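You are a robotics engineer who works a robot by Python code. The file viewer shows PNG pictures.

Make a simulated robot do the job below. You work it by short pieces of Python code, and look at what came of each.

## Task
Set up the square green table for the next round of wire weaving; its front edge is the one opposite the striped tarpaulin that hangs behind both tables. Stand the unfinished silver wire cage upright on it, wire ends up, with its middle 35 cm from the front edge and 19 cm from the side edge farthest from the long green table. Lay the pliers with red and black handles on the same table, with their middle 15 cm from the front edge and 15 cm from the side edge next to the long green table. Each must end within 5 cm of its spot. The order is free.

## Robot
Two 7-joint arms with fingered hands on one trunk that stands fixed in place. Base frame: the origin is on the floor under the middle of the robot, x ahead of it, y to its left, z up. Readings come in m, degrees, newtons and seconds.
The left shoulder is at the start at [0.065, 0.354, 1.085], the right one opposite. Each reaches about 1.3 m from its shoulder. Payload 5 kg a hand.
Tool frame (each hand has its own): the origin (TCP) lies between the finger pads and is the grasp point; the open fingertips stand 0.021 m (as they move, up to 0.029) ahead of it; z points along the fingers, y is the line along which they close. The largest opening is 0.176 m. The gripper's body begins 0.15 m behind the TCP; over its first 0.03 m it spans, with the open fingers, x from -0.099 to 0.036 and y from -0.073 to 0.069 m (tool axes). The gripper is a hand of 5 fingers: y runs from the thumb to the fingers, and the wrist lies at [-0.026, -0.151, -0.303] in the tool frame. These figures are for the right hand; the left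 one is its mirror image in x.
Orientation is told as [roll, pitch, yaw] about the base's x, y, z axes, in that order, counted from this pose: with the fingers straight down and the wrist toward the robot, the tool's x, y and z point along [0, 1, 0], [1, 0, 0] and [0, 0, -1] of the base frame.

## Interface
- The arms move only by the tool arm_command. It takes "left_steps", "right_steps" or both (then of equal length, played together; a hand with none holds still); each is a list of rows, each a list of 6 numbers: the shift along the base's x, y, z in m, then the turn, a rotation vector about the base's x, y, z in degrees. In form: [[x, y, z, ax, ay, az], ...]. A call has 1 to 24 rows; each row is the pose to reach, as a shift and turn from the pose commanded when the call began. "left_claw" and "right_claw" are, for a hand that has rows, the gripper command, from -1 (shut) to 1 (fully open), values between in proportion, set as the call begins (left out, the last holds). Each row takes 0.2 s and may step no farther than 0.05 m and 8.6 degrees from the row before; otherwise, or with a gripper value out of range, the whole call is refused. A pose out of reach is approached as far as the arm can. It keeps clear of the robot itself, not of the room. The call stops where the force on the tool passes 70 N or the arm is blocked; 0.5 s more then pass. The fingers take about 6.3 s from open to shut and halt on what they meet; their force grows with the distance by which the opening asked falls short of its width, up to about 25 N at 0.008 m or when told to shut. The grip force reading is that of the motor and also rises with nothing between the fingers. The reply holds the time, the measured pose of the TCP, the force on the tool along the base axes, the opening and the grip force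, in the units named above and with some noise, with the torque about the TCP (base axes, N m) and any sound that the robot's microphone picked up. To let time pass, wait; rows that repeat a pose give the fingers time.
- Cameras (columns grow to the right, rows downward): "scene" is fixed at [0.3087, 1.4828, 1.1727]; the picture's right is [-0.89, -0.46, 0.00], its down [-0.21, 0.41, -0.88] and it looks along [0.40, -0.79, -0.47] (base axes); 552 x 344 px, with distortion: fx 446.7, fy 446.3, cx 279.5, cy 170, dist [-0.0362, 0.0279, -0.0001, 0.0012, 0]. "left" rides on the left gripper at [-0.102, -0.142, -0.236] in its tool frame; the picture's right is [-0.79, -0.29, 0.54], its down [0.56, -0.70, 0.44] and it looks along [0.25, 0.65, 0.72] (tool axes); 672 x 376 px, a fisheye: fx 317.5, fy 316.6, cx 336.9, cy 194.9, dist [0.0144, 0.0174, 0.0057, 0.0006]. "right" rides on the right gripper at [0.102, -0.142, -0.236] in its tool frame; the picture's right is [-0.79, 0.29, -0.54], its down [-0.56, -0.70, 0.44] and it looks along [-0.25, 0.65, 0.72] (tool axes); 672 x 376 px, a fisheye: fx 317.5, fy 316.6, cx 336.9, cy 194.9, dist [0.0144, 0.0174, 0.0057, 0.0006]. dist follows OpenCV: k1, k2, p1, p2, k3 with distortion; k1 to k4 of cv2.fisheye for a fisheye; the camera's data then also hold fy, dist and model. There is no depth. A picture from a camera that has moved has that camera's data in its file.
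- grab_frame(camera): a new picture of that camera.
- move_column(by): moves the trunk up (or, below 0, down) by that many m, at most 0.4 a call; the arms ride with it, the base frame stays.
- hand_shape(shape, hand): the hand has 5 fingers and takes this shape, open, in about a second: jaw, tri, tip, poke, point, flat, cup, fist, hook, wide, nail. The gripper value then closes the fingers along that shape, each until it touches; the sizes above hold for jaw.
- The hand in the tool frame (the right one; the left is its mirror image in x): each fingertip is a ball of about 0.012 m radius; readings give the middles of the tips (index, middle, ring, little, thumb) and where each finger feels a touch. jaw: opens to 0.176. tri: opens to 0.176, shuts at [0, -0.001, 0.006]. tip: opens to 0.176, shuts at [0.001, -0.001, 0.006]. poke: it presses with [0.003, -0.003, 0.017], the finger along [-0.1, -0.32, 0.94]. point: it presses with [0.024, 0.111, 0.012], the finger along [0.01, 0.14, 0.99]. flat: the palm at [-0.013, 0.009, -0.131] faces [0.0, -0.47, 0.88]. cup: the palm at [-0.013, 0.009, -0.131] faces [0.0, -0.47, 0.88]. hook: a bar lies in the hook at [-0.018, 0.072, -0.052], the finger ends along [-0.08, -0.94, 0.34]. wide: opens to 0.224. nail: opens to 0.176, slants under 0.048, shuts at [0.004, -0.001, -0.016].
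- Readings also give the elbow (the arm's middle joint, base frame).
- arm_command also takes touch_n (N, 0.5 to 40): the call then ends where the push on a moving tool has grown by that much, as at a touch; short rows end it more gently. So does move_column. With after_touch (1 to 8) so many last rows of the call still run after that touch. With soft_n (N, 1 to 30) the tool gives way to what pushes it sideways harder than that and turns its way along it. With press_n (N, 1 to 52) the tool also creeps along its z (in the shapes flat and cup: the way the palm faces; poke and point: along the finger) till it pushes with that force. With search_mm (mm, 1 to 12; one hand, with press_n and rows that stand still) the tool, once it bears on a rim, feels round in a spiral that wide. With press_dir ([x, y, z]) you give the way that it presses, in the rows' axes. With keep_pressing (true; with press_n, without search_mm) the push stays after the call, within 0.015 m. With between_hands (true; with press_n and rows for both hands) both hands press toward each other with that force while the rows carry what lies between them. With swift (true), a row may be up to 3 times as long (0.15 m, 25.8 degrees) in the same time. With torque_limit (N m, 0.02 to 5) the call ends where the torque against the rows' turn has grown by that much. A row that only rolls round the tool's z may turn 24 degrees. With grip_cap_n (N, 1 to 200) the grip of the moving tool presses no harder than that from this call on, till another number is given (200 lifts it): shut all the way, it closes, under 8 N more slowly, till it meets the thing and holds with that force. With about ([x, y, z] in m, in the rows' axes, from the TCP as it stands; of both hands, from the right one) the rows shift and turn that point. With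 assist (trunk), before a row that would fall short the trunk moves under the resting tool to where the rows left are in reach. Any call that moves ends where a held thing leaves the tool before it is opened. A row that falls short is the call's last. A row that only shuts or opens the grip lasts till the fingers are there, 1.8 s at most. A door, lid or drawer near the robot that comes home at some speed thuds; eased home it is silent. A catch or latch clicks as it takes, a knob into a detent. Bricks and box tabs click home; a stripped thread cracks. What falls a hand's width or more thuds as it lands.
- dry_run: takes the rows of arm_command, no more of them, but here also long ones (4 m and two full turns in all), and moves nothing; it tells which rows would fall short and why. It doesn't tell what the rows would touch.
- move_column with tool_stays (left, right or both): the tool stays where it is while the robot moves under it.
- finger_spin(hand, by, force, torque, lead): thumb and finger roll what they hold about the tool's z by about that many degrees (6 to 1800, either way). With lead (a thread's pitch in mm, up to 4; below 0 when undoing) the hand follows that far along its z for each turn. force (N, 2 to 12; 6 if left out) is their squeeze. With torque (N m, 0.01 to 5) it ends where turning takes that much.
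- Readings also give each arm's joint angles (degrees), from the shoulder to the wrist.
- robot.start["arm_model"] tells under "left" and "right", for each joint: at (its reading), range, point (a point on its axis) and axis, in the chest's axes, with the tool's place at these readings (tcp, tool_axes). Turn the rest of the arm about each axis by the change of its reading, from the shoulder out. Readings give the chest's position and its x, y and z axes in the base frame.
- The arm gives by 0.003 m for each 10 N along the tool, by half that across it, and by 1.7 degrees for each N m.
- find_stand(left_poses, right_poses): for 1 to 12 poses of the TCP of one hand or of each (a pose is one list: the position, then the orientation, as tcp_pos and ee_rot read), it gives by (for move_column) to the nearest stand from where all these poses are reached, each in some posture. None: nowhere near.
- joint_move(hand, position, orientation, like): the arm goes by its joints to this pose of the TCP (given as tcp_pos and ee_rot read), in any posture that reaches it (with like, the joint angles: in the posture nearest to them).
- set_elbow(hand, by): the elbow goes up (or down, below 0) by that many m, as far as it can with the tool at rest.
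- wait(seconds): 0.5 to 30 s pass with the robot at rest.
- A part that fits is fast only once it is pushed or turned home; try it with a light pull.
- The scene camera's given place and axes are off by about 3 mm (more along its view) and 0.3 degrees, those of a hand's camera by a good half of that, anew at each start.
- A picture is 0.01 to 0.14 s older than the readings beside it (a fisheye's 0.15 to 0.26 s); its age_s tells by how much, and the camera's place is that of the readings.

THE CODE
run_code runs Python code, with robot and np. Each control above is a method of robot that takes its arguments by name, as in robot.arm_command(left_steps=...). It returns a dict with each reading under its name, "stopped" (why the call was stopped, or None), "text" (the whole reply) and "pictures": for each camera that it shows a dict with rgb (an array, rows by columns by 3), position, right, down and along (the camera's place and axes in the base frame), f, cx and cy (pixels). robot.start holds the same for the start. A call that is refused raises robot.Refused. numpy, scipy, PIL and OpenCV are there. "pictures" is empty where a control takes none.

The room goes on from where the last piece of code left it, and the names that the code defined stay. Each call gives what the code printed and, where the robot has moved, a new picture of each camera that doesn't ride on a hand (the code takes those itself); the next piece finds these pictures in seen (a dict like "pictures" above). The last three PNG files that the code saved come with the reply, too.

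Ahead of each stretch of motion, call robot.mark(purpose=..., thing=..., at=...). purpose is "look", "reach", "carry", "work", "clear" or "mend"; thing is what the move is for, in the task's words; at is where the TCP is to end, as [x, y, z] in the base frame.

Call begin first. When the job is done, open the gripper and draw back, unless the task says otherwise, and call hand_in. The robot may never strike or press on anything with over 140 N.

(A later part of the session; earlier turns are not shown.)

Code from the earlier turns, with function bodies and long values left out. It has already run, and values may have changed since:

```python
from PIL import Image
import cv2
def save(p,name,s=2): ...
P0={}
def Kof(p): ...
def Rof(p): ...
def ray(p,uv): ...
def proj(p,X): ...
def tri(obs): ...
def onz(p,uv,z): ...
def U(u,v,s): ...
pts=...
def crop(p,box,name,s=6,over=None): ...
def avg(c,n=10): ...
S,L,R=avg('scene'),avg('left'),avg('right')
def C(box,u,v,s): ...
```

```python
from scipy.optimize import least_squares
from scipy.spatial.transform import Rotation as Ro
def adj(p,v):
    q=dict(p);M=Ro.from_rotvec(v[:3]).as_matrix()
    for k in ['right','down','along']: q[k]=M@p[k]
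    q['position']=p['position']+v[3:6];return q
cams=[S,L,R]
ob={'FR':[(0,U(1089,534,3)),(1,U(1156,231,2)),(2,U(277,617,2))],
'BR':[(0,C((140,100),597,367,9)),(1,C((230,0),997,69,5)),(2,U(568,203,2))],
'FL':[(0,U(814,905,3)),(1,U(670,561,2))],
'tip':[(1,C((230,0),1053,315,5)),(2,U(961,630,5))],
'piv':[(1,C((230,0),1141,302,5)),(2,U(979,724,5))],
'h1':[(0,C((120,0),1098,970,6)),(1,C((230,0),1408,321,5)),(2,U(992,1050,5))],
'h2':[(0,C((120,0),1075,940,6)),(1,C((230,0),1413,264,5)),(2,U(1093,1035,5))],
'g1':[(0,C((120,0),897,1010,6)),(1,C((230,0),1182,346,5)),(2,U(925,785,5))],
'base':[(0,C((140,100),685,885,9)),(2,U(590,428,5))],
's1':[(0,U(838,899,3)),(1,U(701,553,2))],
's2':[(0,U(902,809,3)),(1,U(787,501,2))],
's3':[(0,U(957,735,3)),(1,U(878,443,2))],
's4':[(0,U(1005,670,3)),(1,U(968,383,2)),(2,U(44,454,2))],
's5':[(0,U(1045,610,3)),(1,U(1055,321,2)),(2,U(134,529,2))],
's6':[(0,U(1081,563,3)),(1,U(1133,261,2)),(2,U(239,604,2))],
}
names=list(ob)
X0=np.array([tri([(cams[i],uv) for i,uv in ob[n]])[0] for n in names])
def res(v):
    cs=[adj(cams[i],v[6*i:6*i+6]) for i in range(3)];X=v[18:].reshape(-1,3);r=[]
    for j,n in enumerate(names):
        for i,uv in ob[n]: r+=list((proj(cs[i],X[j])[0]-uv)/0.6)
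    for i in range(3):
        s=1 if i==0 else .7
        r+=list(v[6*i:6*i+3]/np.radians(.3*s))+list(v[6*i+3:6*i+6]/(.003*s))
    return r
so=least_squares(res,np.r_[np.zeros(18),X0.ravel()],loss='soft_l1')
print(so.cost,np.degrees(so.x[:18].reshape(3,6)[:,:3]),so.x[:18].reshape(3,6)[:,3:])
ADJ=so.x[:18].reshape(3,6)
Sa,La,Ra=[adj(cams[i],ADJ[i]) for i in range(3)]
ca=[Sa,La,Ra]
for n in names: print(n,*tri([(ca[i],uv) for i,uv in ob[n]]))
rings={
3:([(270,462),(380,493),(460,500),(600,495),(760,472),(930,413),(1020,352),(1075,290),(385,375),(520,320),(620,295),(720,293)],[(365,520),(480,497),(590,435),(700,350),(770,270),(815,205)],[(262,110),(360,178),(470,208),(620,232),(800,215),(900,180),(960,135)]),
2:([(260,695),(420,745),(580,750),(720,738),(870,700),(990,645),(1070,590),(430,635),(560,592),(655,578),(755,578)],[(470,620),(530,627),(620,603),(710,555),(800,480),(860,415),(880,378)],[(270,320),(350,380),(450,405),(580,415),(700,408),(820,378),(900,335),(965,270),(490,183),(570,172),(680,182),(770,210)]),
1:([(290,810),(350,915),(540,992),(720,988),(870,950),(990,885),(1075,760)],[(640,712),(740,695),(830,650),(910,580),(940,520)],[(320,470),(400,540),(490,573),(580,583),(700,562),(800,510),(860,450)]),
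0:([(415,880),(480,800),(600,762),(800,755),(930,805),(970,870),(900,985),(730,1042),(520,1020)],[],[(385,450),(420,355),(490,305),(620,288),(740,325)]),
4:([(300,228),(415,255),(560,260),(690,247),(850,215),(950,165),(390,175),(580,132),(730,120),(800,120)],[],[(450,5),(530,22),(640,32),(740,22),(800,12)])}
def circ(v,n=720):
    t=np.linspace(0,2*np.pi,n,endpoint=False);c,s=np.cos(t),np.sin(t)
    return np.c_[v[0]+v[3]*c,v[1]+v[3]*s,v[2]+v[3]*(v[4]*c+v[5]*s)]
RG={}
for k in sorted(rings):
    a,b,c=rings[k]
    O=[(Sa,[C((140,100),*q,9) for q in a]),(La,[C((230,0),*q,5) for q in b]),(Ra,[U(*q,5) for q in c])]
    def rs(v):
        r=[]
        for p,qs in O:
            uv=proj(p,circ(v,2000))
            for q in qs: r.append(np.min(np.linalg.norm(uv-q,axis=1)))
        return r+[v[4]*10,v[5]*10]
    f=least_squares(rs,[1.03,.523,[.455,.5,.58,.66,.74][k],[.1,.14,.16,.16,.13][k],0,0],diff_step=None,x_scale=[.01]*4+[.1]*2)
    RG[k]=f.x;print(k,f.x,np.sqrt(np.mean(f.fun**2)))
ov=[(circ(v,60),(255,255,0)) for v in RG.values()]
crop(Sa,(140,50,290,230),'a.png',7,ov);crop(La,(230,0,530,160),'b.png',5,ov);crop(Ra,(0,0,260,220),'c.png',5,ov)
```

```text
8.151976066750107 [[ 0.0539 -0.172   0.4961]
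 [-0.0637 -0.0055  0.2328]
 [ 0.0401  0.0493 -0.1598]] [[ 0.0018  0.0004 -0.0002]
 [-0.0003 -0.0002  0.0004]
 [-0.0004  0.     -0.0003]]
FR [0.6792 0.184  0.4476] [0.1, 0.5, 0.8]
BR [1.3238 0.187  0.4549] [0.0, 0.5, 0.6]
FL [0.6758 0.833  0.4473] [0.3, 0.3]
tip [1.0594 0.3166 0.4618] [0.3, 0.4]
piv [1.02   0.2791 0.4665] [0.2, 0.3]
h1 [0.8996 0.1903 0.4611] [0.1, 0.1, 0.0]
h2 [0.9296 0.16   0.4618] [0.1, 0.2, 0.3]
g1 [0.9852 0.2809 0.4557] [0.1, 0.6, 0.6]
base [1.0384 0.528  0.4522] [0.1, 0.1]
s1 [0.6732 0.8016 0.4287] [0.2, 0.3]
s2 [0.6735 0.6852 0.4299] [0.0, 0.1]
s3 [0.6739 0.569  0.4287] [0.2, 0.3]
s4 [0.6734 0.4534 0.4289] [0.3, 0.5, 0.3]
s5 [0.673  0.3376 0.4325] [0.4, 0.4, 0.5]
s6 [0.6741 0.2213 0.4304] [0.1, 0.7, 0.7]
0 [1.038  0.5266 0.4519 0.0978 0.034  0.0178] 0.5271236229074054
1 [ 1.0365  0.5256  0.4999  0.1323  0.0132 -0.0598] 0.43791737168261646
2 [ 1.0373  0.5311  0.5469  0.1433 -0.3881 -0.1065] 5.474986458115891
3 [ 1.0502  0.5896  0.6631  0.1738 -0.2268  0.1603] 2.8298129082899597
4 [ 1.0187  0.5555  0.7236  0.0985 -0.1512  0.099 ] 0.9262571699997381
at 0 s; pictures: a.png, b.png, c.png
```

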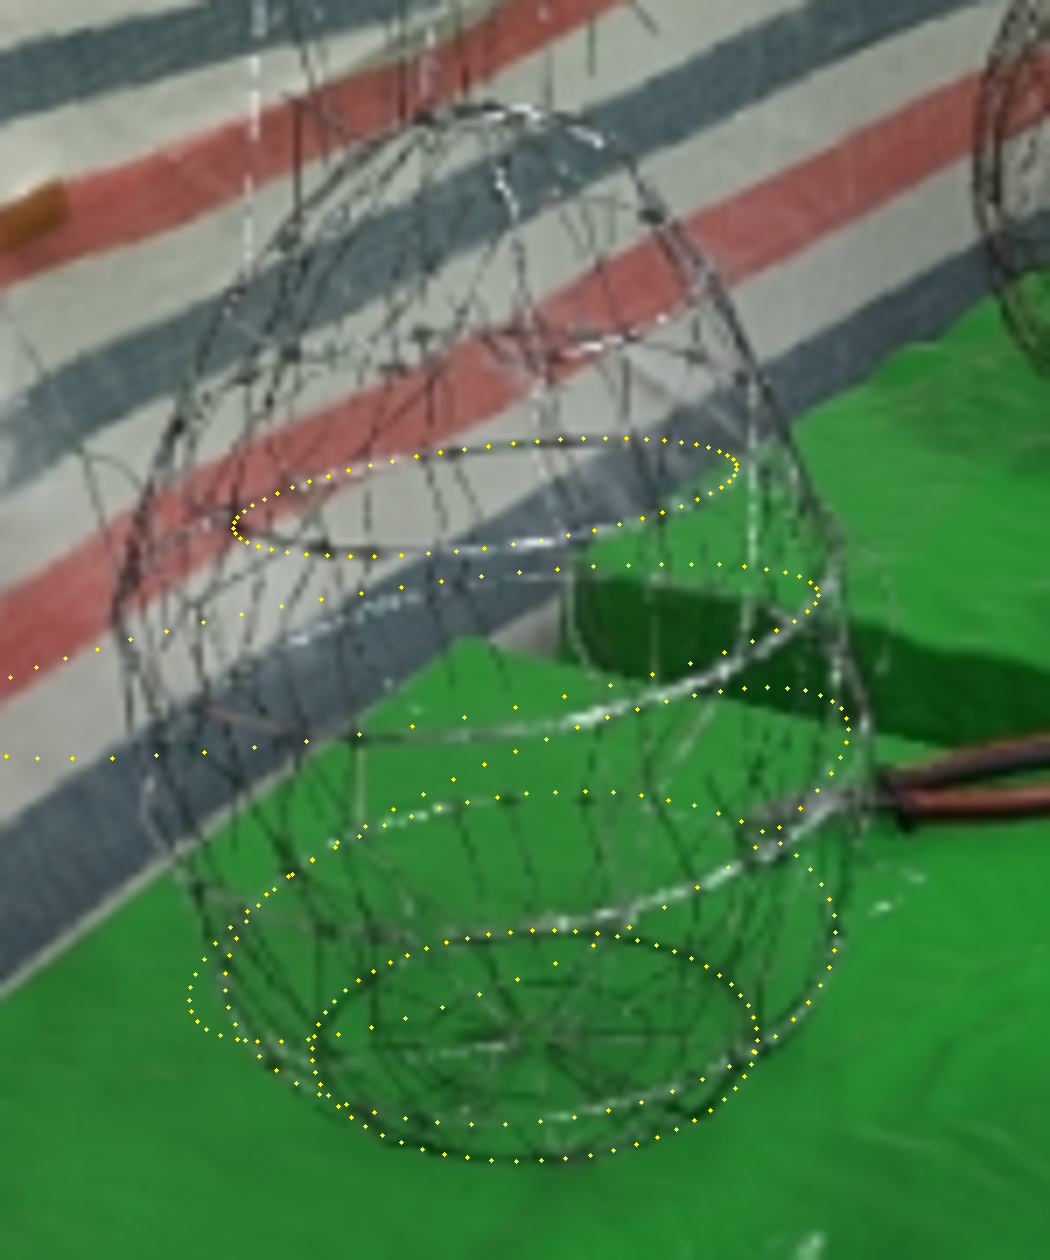

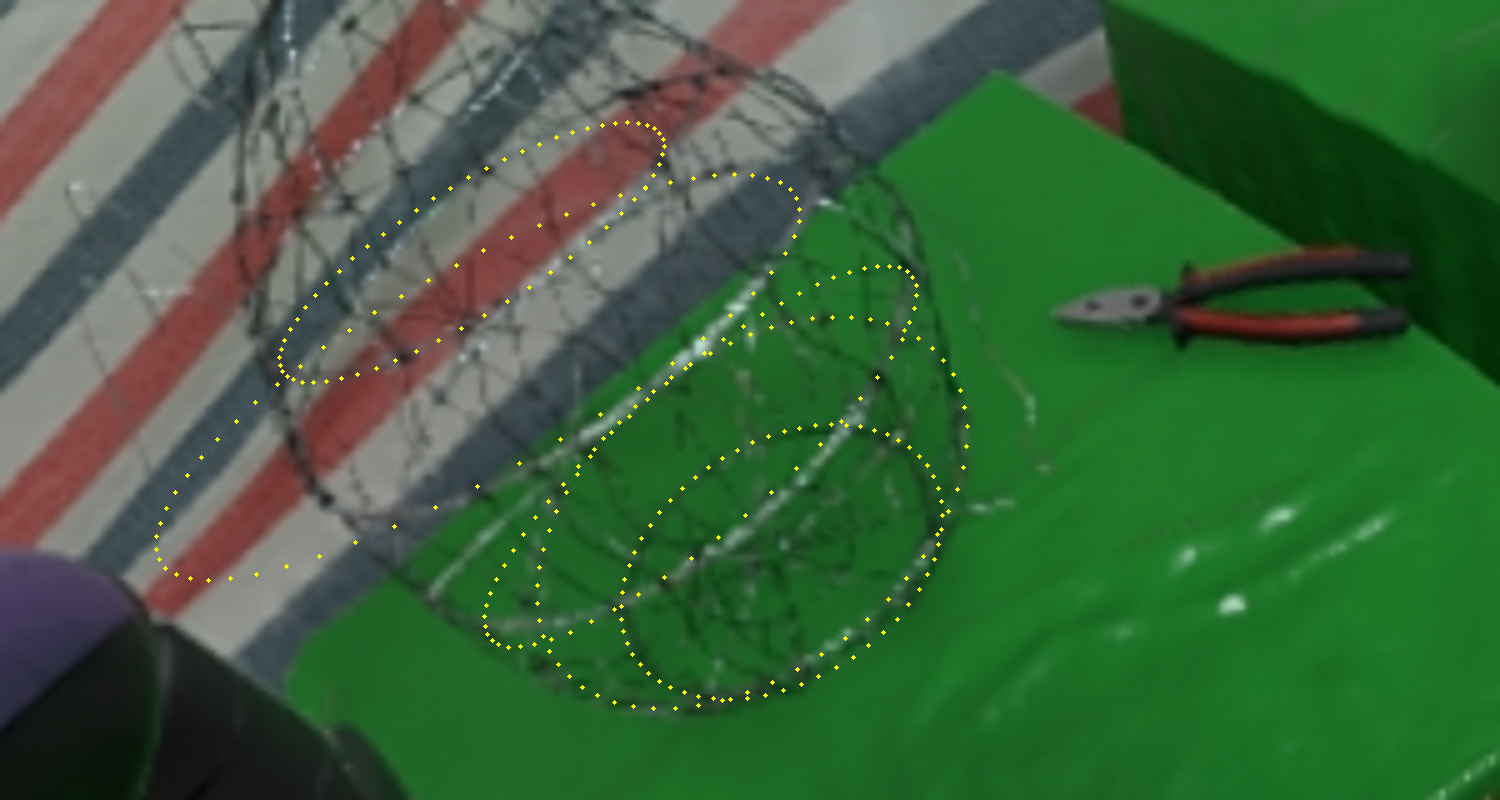

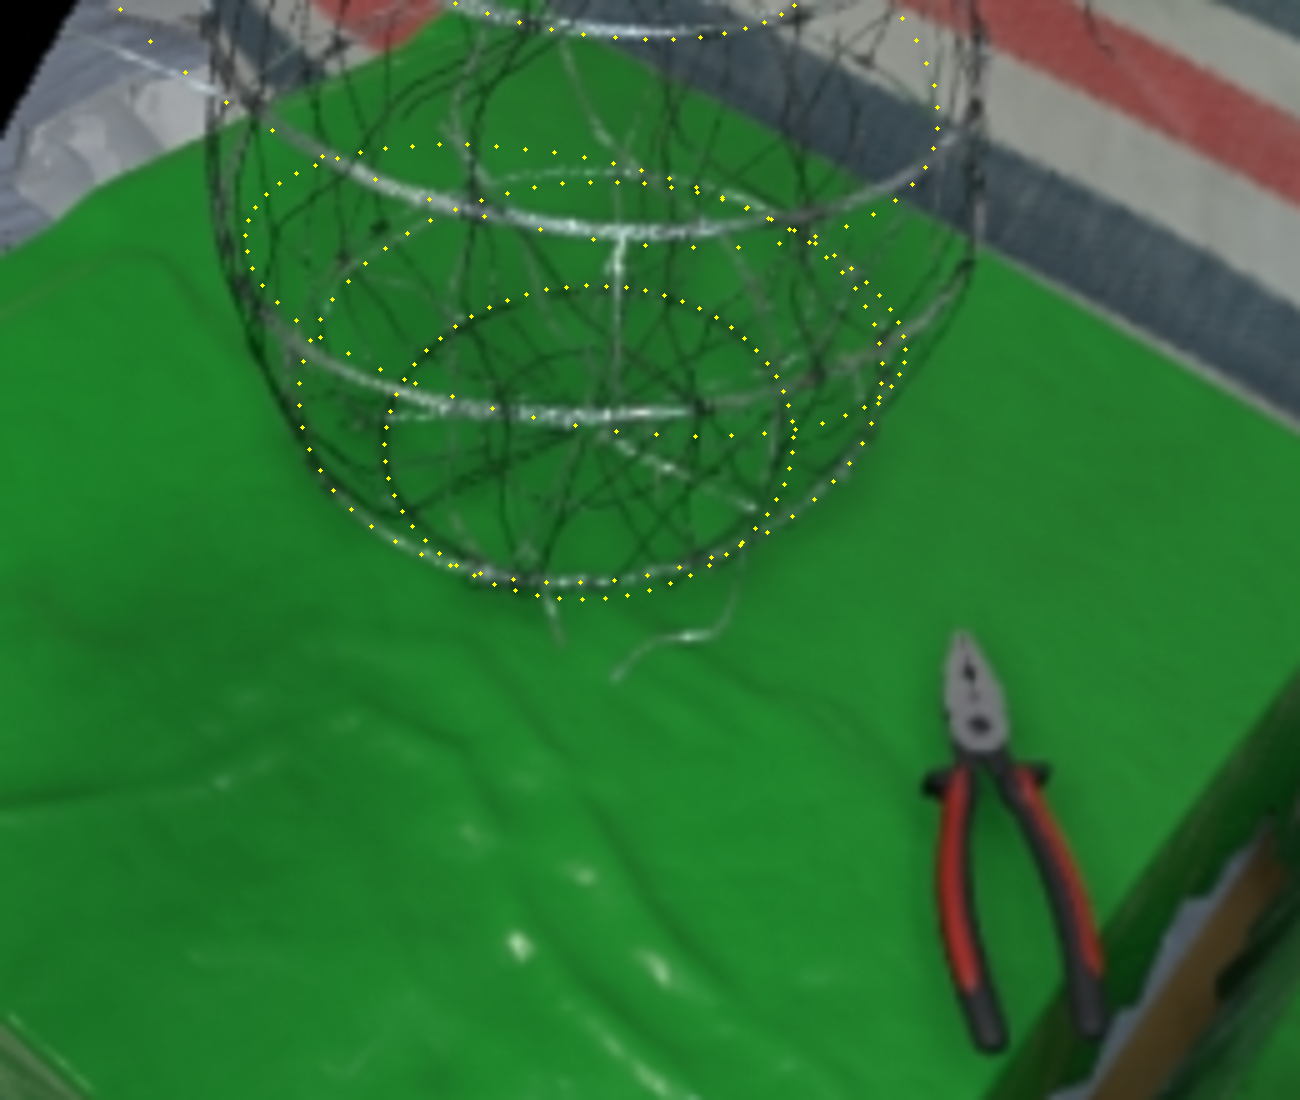

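```python
r2={k:[list(x) for x in v] for k,v in rings.items()}
r2[1][0]+=rings[2][0][-4:]; r2[1][2]+=rings[2][2][-4:]
r2[2][0]=rings[2][0][:-4]+rings[3][0][-4:]; r2[2][2]=rings[2][2][:-4]
r2[3][0]=rings[3][0][:-4]+rings[4][0][-4:]
r2[4][0]=rings[4][0][:-4]; r2[4][1]=[(400,355),(500,315),(580,240),(650,185)]
for k in sorted(r2):
    a,b,c=r2[k]
    O=[(Sa,[C((140,100),*q,9) for q in a]),(La,[C((230,0),*q,5) for q in b]),(Ra,[U(*q,5) for q in c])]
    def rs(v):
        r=[]
        for p,qs in O:
            uv=proj(p,circ(v,2000))
            for q in qs: r.append(np.min(np.linalg.norm(uv-q,axis=1)))
        return r+[v[4]*10,v[5]*10,(v[0]-1.038)/.02,(v[1]-.527)/.02]
    f=least_squares(rs,[1.038,.527,[.455,.5,.58,.66,.74][k],[.1,.14,.16,.16,.13][k],0,0],x_scale=[.01]*4+[.1]*2)
    RG[k]=f.x;print(k,f.x,np.sqrt(np.mean(f.fun**2)))
# silhouette in the vertical plane through axis
c0=np.array([1.038,.527,0]);n=c0-Sa['position'];n[2]=0;n/=np.linalg.norm(n);e=np.array([n[1],-n[0],0])
for q in [(620,585),(545,600),(770,630),(835,725),(370,755),(300,850),(228,1000),(910,800),(965,935),(1075,1150),(340,345),(615,10),(490,110),(815,65),(845,492)]:
    o,d=ray(Sa,C((140,0),*q,9));X=o+d*((c0-o)@n)/(d@n);print(q,round((X-c0)@e,3),round(X[2],3))
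ov=[(circ(v,60),(255,255,0)) for v in RG.values()]
crop(Sa,(140,50,290,230),'a.png',7,ov);crop(La,(230,0,530,160),'b.png',5,ov);crop(Ra,(0,0,260,220),'c.png',5,ov)
```

```text
0 [1.038  0.5266 0.4519 0.0978 0.034  0.0178] 0.4970030114128152
1 [ 1.0375  0.5279  0.5004  0.1329  0.0215 -0.0339] 0.47996498179162467
2 [ 1.0373  0.5278  0.6007  0.1537 -0.0305 -0.0874] 0.5383328637212036
3 [ 1.0419  0.538   0.6767  0.1484 -0.0329 -0.0261] 0.6336448875708586
4 [ 1.0297  0.5416  0.7379  0.1151 -0.0173 -0.0022] 0.6531543578068923
(620, 585) 0.008 0.868
(545, 600) -0.014 0.865
(770, 630) 0.052 0.852
(835, 725) 0.07 0.822
(370, 755) -0.07 0.821
(300, 850) -0.094 0.792
(228, 1000) -0.121 0.746
(910, 800) 0.092 0.797
(965, 935) 0.107 0.753
(1075, 1150) 0.14 0.678
(340, 345) -0.066 0.941
(615, 10) 0.019 1.03
(490, 110) -0.018 1.004
(815, 65) 0.074 1.014
(845, 492) 0.076 0.893
at 0 s; pictures: a.png, b.png, c.png
```

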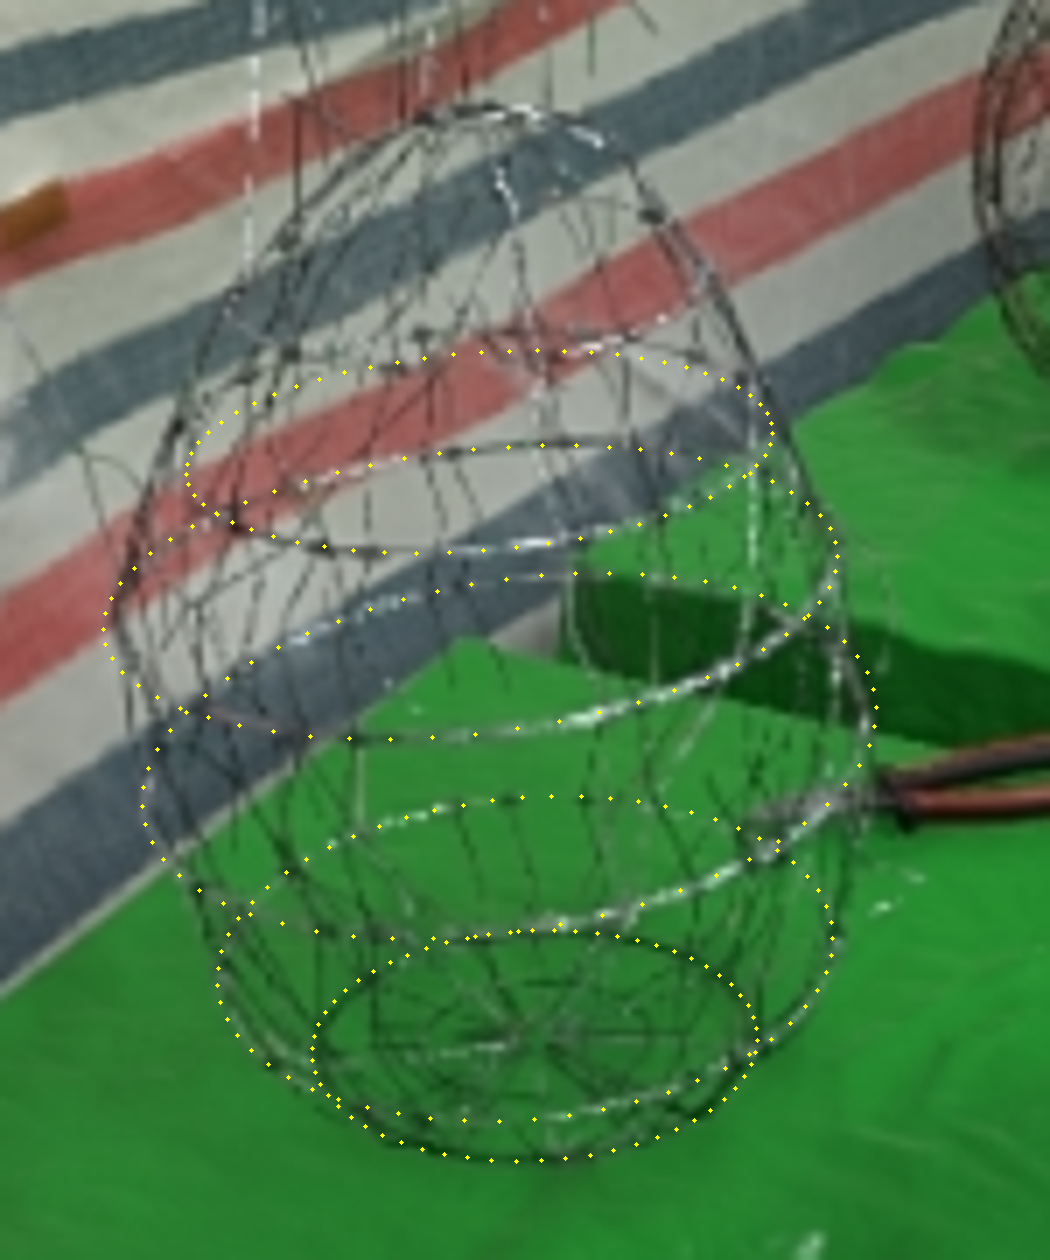

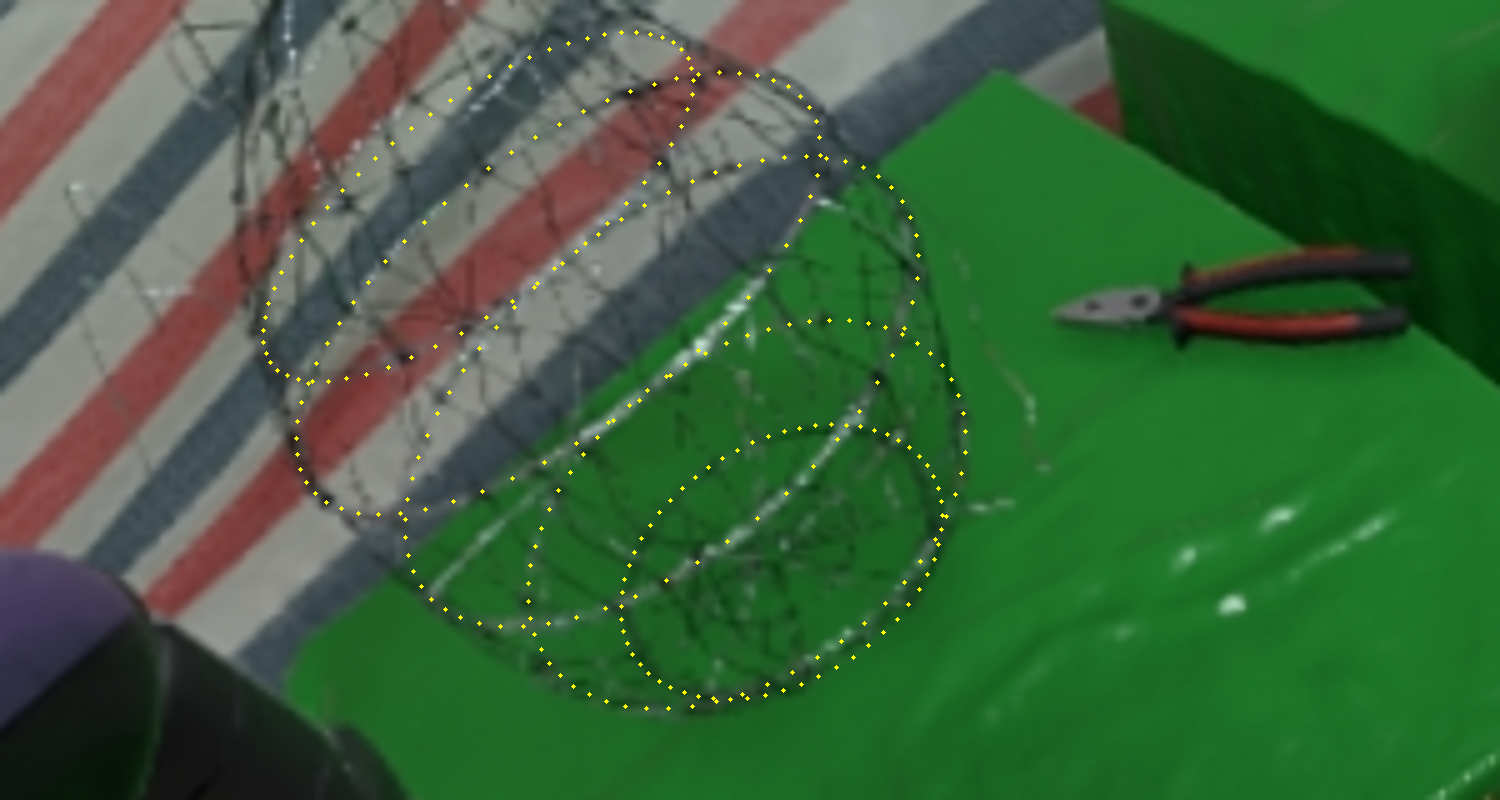

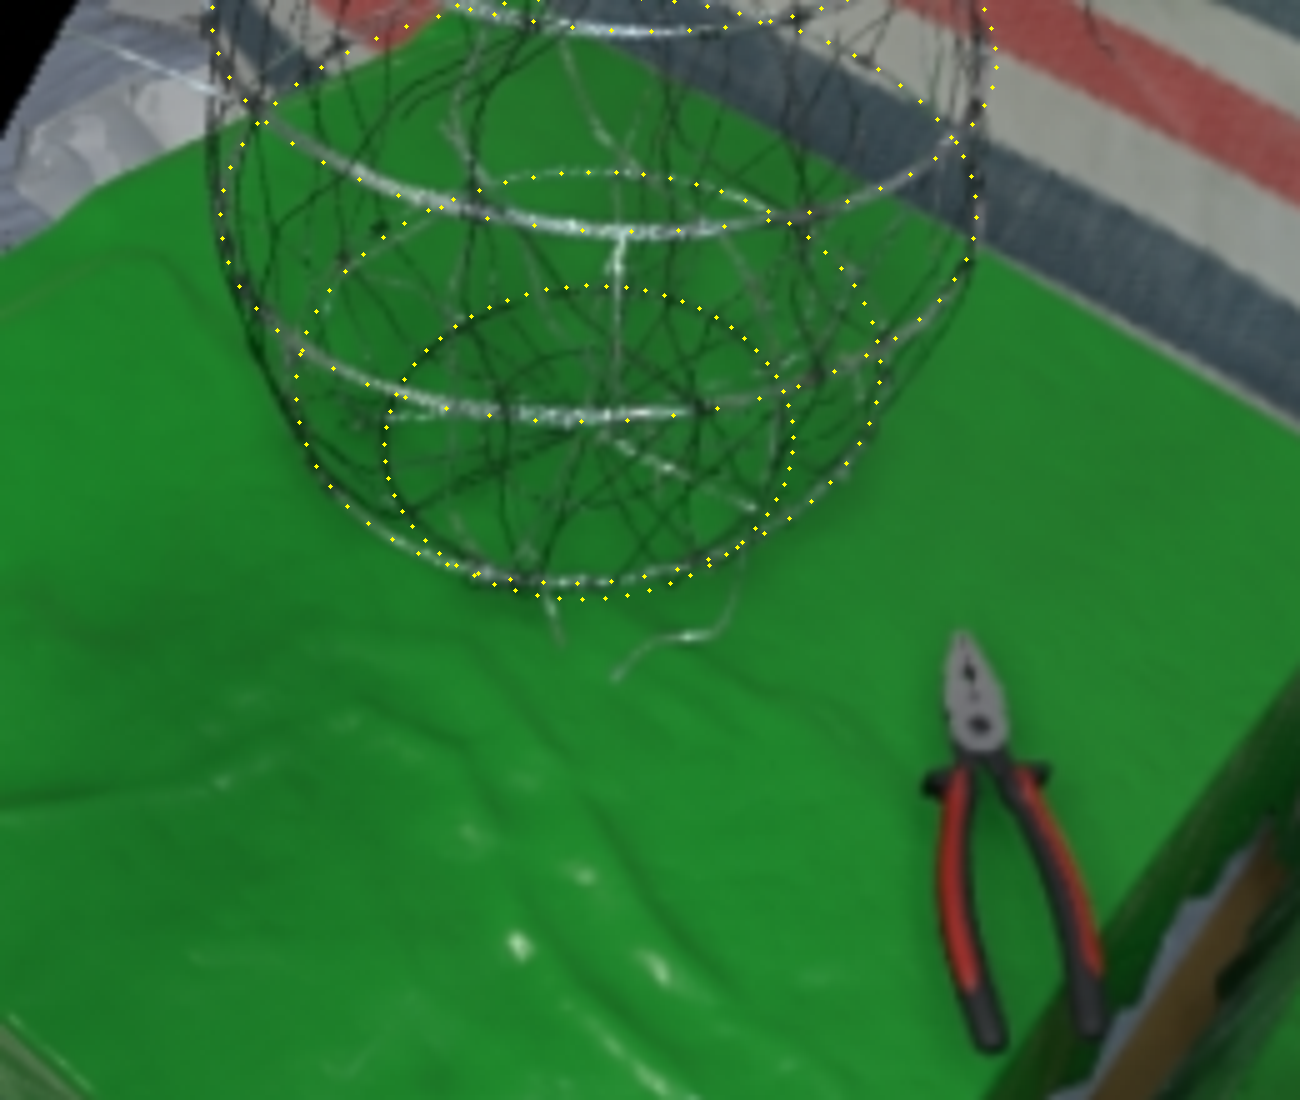

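```python
bL=(230,0);bS=(140,100)
print('A end',tri([(La,C(bL,1045,467,5)),(Ra,U(615,678,5)),(Sa,C(bS,1182,680,9))]))
print('A end2',tri([(La,C(bL,1045,467,5)),(Ra,U(615,678,5))]))
print('A mid',tri([(La,C(bL,1030,405,5)),(Ra,U(700,637,5))]))
print('A mid2',tri([(La,C(bL,960,260,5)),(Ra,U(750,510,5))]))
print('A root',tri([(La,C(bL,820,203,5)),(Ra,U(622,235,5))]))
print('B end',tri([(La,C(bL,1012,503,5)),(Ra,U(562,642,5)),(Sa,C(bS,1155,708,9))]))
print('C',tri([(La,C(bL,435,590,5)),(Ra,U(90,40,5))]))
print('D top',tri([(La,C(bL,72,187,5)),(Sa,C((120,0),103,543,6))]))
print('D end',tri([(La,C(bL,150,470,5)),(Sa,C((120,0),72,925,6))]))
R0=np.array([[0,1,0],[1,0,0],[0,0,-1.]]).T
def rpy2R(e): return Ro.from_euler('xyz',e,degrees=True).as_matrix()@R0
def R2rpy(M): return Ro.from_matrix(M@R0.T).as_euler('xyz',degrees=True)
def flatpose(hand,c,az,dip,along,r=0.157):
    # fingers along azimuth az, dipping by dip; palm faces the cage
    a=np.radians(az);d=np.radians(dip);s=1 if hand=='right' else -1
    f=np.array([np.cos(a)*np.cos(d),np.sin(a)*np.cos(d),-np.sin(d)]);n=s*np.array([-np.sin(a),np.cos(a),0])
    nt=np.array([0,-.47,.88]);nt/=np.linalg.norm(nt);ft=np.array([0,nt[2],-nt[1]])
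    M=np.c_[f,n,np.cross(f,n)]@np.c_[ft,nt,np.cross(ft,nt)].T
    pt=np.array([-.013*s,.009,-.131])+along*ft
    return np.array(c)-n*r-M@pt,M
def pl(P): return [float(x) for x in np.r_[P[0],R2rpy(P[1])]]
for az in [0,15,30]:
  for dip in [0,20]:
    cs=[(1.038,.53,.63),(1.025,.645,.63)]
    r=robot.find_stand(left_poses=[pl(flatpose('left',c,az,dip,.12)) for c in cs],right_poses=[pl(flatpose('right',c,az,dip,.12)) for c in cs])
    print(az,dip,r['text'])
save(La,'a.png',2)
```

```text
A end (array([0.9157, 0.3965, 0.5011]), [0.9, 0.5, 0.4])
A end2 (array([0.9164, 0.3966, 0.5012]), [0.6, 0.7])
A mid (array([0.9492, 0.3807, 0.5096]), [0.8, 1.0])
A mid2 (array([0.9602, 0.373 , 0.5904]), [3.6, 4.6])
A root (array([0.938 , 0.4272, 0.6821]), [0.8, 1.1])
B end (array([0.9116, 0.4218, 0.5022]), [0.5, 0.7, 0.1])
C (array([0.8877, 0.6499, 0.6701]), [0.5, 0.6])
D top (array([1.1399, 0.6857, 0.8285]), [0.0, 0.0])
D end (array([1.1162, 0.7596, 0.6886]), [0.9, 0.9])
0 0 by: None
0 20 by: None
15 0 by: None
15 20 by: None
30 0 by: None
30 20 by: None
at 0 s; pictures: scene, a.png
```

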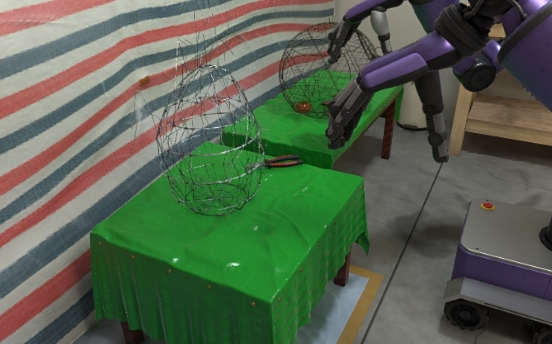

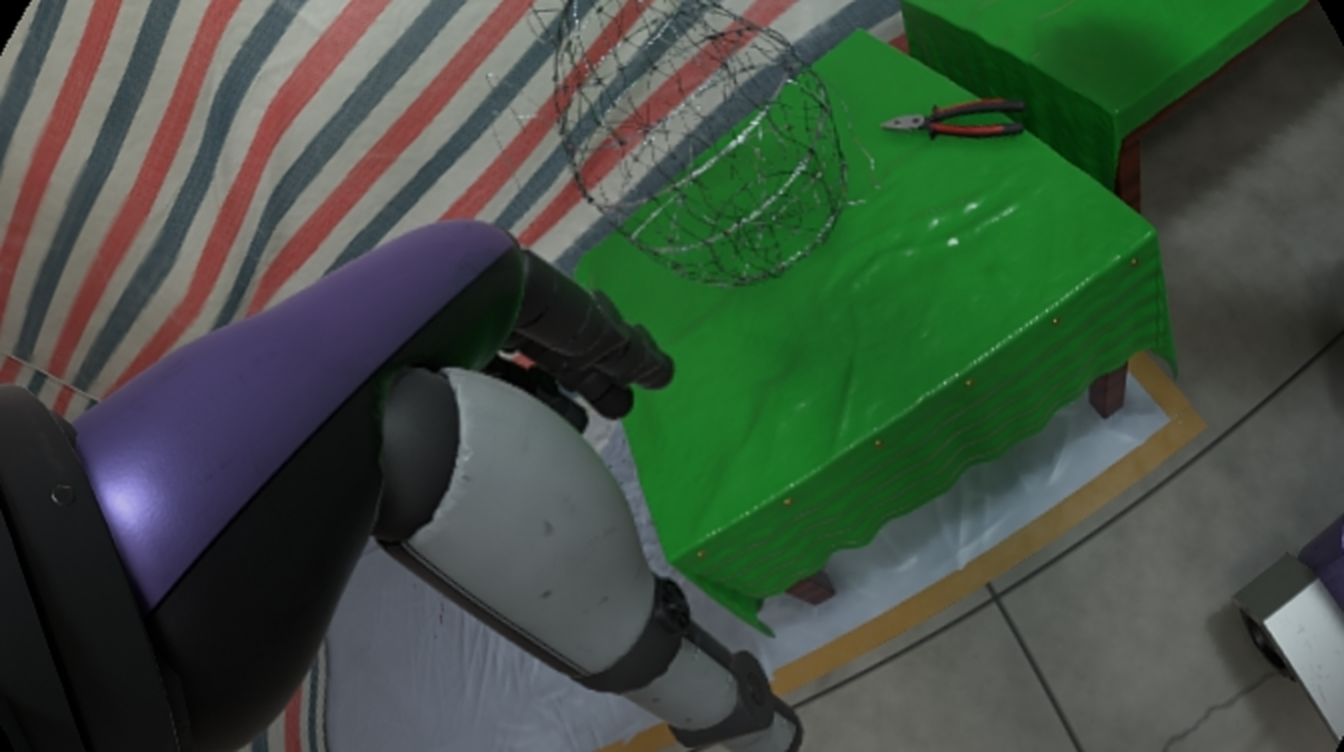

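```python
AM=robot.start['arm_model']
st=robot.start
def chest(st): return np.array(st['chest position']),np.array(st['chest axes']).T
def fk(hand,q,ch,full=False):
    m=AM[hand];Rr=np.eye(3);t=np.zeros(3);pts=[]
    for i in range(7):
        a=np.array(m['axis'][i]);a/=np.linalg.norm(a);p=np.array(m['point'][i])
        pts.append(ch[0]+ch[1]@(Rr@p+t))
        Q=Ro.from_rotvec(a*np.radians(q[i]-m['at'][i])).as_matrix()
        t=Rr@(p-Q@p)+t;Rr=Rr@Q
    P=ch[0]+ch[1]@(Rr@np.array(m['tcp'])+t);M=ch[1]@Rr@np.array(m['tool_axes']).T
    return (P,M,np.array(pts)) if full else (P,M)
def ik(hand,P,M,q0,ch):
    rg=np.array(AM[hand]['range']);q0=np.clip(q0,rg[:,0]+.1,rg[:,1]-.1)
    def r(q):
        p,m=fk(hand,q,ch);return np.r_[(p-P)*100,Ro.from_matrix(m@M.T).as_rotvec()*30,(q-q0)*.002]
    s=least_squares(r,q0,bounds=(rg[:,0],rg[:,1]));return s.x,np.linalg.norm(s.fun[:6])/100
ch=chest(st)
for h in ['left','right']:
    P,M,pts=fk(h,st[h+'_joint angles'],ch,True);print(P,R2rpy(M));print(pts, np.linalg.norm(pts[3]-pts[1]),np.linalg.norm(pts[5]-pts[3]))
cs=[(1.038,.53,.63),(1.025,.645,.63)]
for az in [0,15,30]:
  for al in [.12,.17]:
    print(az,al,[robot.find_stand(right_poses=[pl(flatpose('right',c,az,10,al))])['text'] for c in cs],[robot.find_stand(left_poses=[pl(flatpose('left',c,az,10,al))])['text'] for c in cs])
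for yaw in [-45,135]:
  for h in ['left','right']:
    print(h,yaw,robot.find_stand(**{h+'_poses':[[.98,.24,.47,0,0,yaw]]})['text'])
```

```text
[0.4866 0.6473 0.8011] [ 0.0855 -0.7354  0.1614]
[[ 0.0649  0.2688  1.0832]
 [ 0.065   0.3546  1.0831]
 [ 0.0273  0.4766  1.0051]
 [-0.0296  0.7782  0.8338]
 [ 0.0974  0.7664  0.9164]
 [ 0.3319  0.6727  1.1018]
 [ 0.3656  0.6728  1.0583]] 0.5005269097602341 0.46226383067863075
[0.7512 0.0366 0.8087] [ 0.0808 -0.7486  0.0069]
[[ 0.0648 -0.2679  1.0832]
 [ 0.0648 -0.3537  1.0832]
 [ 0.1643 -0.3197  0.9766]
 [ 0.4154 -0.2205  0.7518]
 [ 0.4927 -0.1378  0.8533]
 [ 0.5965  0.0098  1.1094]
 [ 0.6302  0.0099  1.0659]] 0.5004938473878446 0.46226413363055385
0 0.12 ['by: None', 'by: None'] ['by: -0.2', 'by: -0.2']
0 0.17 ['by: -0.1', 'by: None'] ['by: -0.1', 'by: -0.2']
15 0.12 ['by: -0.2', 'by: None'] ['by: -0.1', 'by: -0.1']
15 0.17 ['by: -0.2', 'by: None'] ['by: 0.0', 'by: -0.1']
30 0.12 ['by: None', 'by: None'] ['by: 0.0', 'by: 0.0']
30 0.17 ['by: -0.2', 'by: None'] ['by: 0.0', 'by: 0.0']
left -45 by: -0.2
right -45 by: None
left 135 by: None
right 135 by: None
at 0 s; pictures: scene
```

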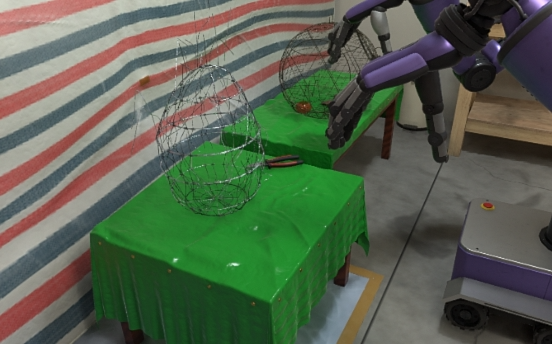

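```python
CMD={'left':(np.array(st['left_tcp_pos']),rpy2R(st['left_ee_rot']))}
last=st
def meas(r,h='left'): return np.array(r[h+'_tcp_pos']),rpy2R(r[h+'_ee_rot'])
def mkrows(wps,h='left',v=.035,w=6.5,nmin=2,start=None):
    P0,M0=start or CMD[h];W=[(P0,M0)]+[(np.array(p,float),m) for p,m in wps]
    seg=[max(np.linalg.norm(b[0]-a[0])/v,np.degrees(Ro.from_matrix(b[1]@a[1].T).magnitude())/w,1e-6) for a,b in zip(W,W[1:])]
    cum=np.r_[0,np.cumsum(seg)];n=max(nmin,int(np.ceil(cum[-1]))+1)
    wt=np.ones(n)
    if n>2: wt[0]=wt[-1]=.5
    ss=np.cumsum(wt)/wt.sum()*cum[-1];rows=[]
    for s in ss:
        i=min(np.searchsorted(cum,s,'right')-1,len(seg)-1);t=(s-cum[i])/seg[i];a,b=W[i],W[i+1]
        P=a[0]+t*(b[0]-a[0]);M=Ro.from_rotvec(t*Ro.from_matrix(b[1]@a[1].T).as_rotvec()).as_matrix()@a[1]
        rows.append([float(x) for x in np.r_[P-P0,Ro.from_matrix(M@M0.T).as_rotvec(degrees=True)]])
    return rows
def show(r,h='left'):
    print('\n'.join(l for l in r['text'].split('\n') if not l.startswith('right_' if h=='left' else 'left_')));print('stopped',r['stopped'])
def go(wps,h='left',v=.035,w=6.5,nmin=2,**kw):
    global last
    rows=mkrows(wps,h,v,w,nmin)
    r=robot.arm_command(**{h+'_steps':rows},**kw);last=r
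    CMD[h]=(np.array(wps[-1][0],float),wps[-1][1])
    if r['stopped'] or np.linalg.norm(meas(r,h)[0]-CMD[h][0])>.006: CMD[h]=meas(r,h);print('RESYNC')
    show(r,h);return r
wp=[([.68,.59,.82],rpy2R([0,-35,0]))]
d=robot.dry_run(left_steps=mkrows(wp));print(d['text'])
```

```text
every row is in reach
left fingertips at the last pose, as now bent (base frame): [[0.763, 0.578, 0.873], [0.764, 0.608, 0.873], [0.761, 0.637, 0.879], [0.74, 0.664, 0.904], [0.597, 0.59, 0.76]]
at 0 s; pictures: scene
```

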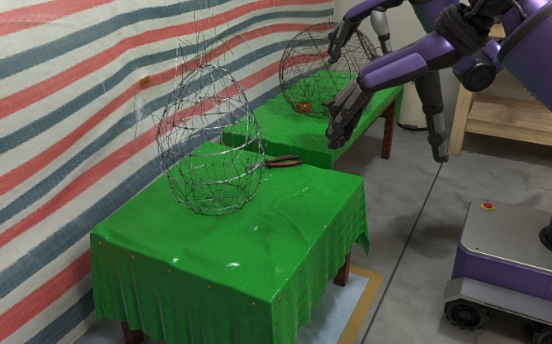

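```python
wp=[([.72,.58,.83],rpy2R([0,-35,0]))]
robot.mark(purpose='reach',thing='unfinished silver wire cage',at=[.72,.58,.83])
r=go(wp)
import time;time.sleep(.4)
L1=avg('left',5)
def adjL(p):
    # carry the mount correction found at the start along with the hand
    Q=Rof(p)@Rof(L).T;return adj(p,np.r_[Q@ADJ[1][:3],Q@ADJ[1][3:]])
L1=adjL(L1)
save(L1,'a.png',2)
u,v=proj(L1,[1.038,.535,.82])[0];b1=(int(u-110),int(v-110),int(u+110),int(v+110));print(b1)
crop(L1,b1,'b.png',6)
```

```text
t: 2.1
left_tcp_pos: [0.7183, 0.5781, 0.831]
left_ee_rot: [0.6, -34.4, -0.4]
left_contact_force: [-0.1, -1.1, -0.1]
left_moment: [0.11, -0.05, 0.02]
left_width: 0.1757
left_grip_force: 0.2
left_shape: jaw
left_fingertips: [[-0.0112, 0.0989, 0.0046], [0.0193, 0.0997, 0.007], [0.0471, 0.1011, 0.0002], [0.0746, 0.0982, -0.032], [0.0007, -0.1008, 0.0041]]
left_joint angles: [-0.4, 47.5, 23.8, 135.6, 35.1, -56.5, 23.4]
left_elbow: [0.0382, 0.7305, 0.7565]
left joints allow a turn about the tool's z of: [280.0, -130.0]
trunk travel left (down, up): [-0.246, 0.555]
chest position: [0.0604, 0.0005, 1.0858]
chest axes: [[0.981, -0.0002, -0.1942], [0.0002, 1.0, 0.0], [0.1942, 0.0, 0.981]]
stopped None
(264, 52, 484, 272)
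at 2 s; pictures: scene, a.png, b.png
```

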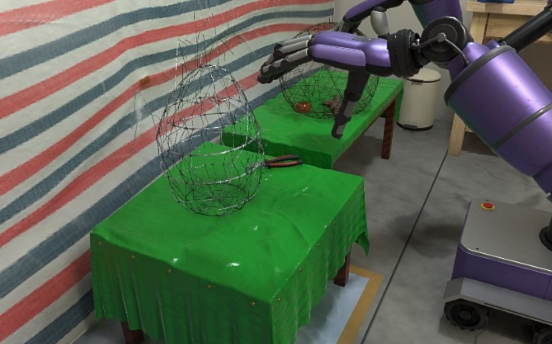

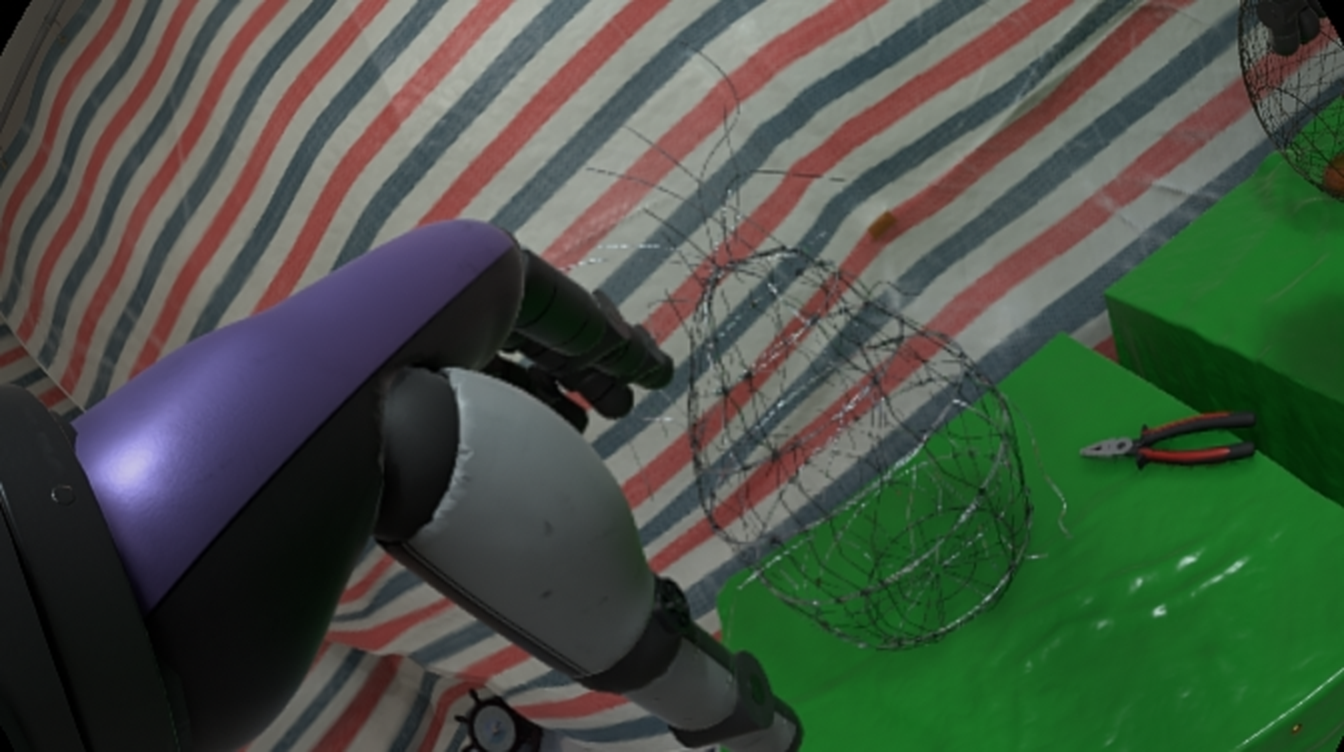

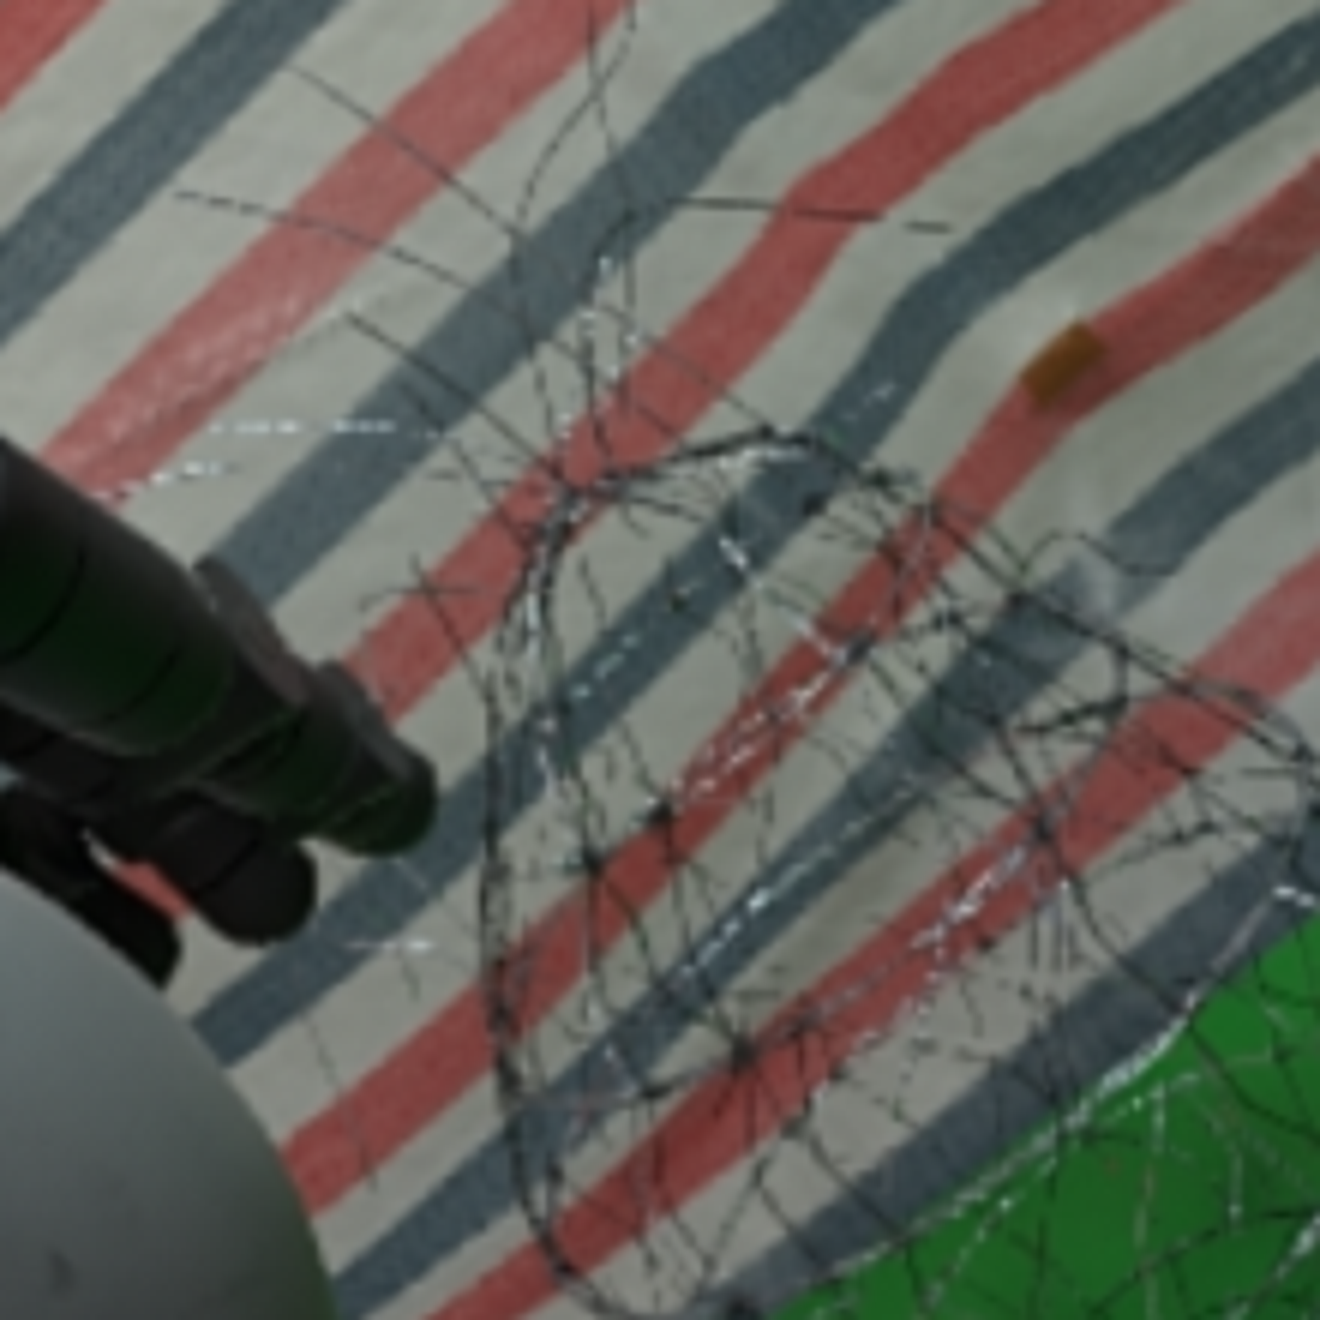

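```python
def rect(p,c,name,zr=(.62,1.08),hw=.22,res=.00035,over=None):
    c0=np.array([c[0],c[1],0]);n=c0-p['position'];n[2]=0;n/=np.linalg.norm(n);e=np.array([n[1],-n[0],0])
    us=np.arange(-hw,hw,res);zs=np.arange(zr[1],zr[0],-res);uu,zz=np.meshgrid(us,zs)
    X=c0+uu[...,None]*e+zz[...,None]*np.array([0,0,1.])
    if p['model']=='fisheye': uv=proj(p,X.reshape(-1,3))
    else:
        Xc=(X.reshape(-1,3)-p['position'])@Rof(p);x=Xc[:,0]/Xc[:,2];y=Xc[:,1]/Xc[:,2];r2_=x*x+y*y;k=p['dist'];g=1+k[0]*r2_+k[1]*r2_**2
        uv=np.c_[p['f']*(x*g+2*k[2]*x*y+k[3]*(r2_+2*x*x))+p['cx'],p['fy']*(y*g+k[2]*(r2_+2*y*y)+2*k[3]*x*y)+p['cy']]
    uv=uv.reshape(*uu.shape,2).astype(np.float32)
    a=cv2.remap(p['rgb'],uv[...,0],uv[...,1],cv2.INTER_CUBIC);a=np.clip(a*1.3,0,255).astype(np.uint8)
    for z in np.arange(np.ceil(zr[0]*20)/20,zr[1],.05):
        j=int((zr[1]-z)/res);cv2.putText(a,'%.2f'%z,(2,j),0,.6,(255,255,0),2)
        for u in np.arange(-.2,.21,.05): cv2.drawMarker(a,(int((u+hw)/res),j),(255,255,0),0,7)
    if over:
        for Xs,col in over:
            for Xp in np.array(Xs).reshape(-1,3):
                d=Xp-p['position'];Y=p['position']+d*((c0-p['position'])@n)/(d@n)
                cv2.circle(a,(int(((Y-c0)@e+hw)/res),int((zr[1]-Y[2])/res)),2,col,-1)
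    Image.fromarray(a).save(name)
    return lambda i,j: (p,proj(p,c0+(i*res-hw)*e+np.array([0,0,zr[1]-j*res]))[0])
fS=rect(Sa,(1.038,.53),'a.png');fL=rect(L1,(1.038,.53),'b.png')
```

```text
at 2 s; pictures: a.png, b.png
```

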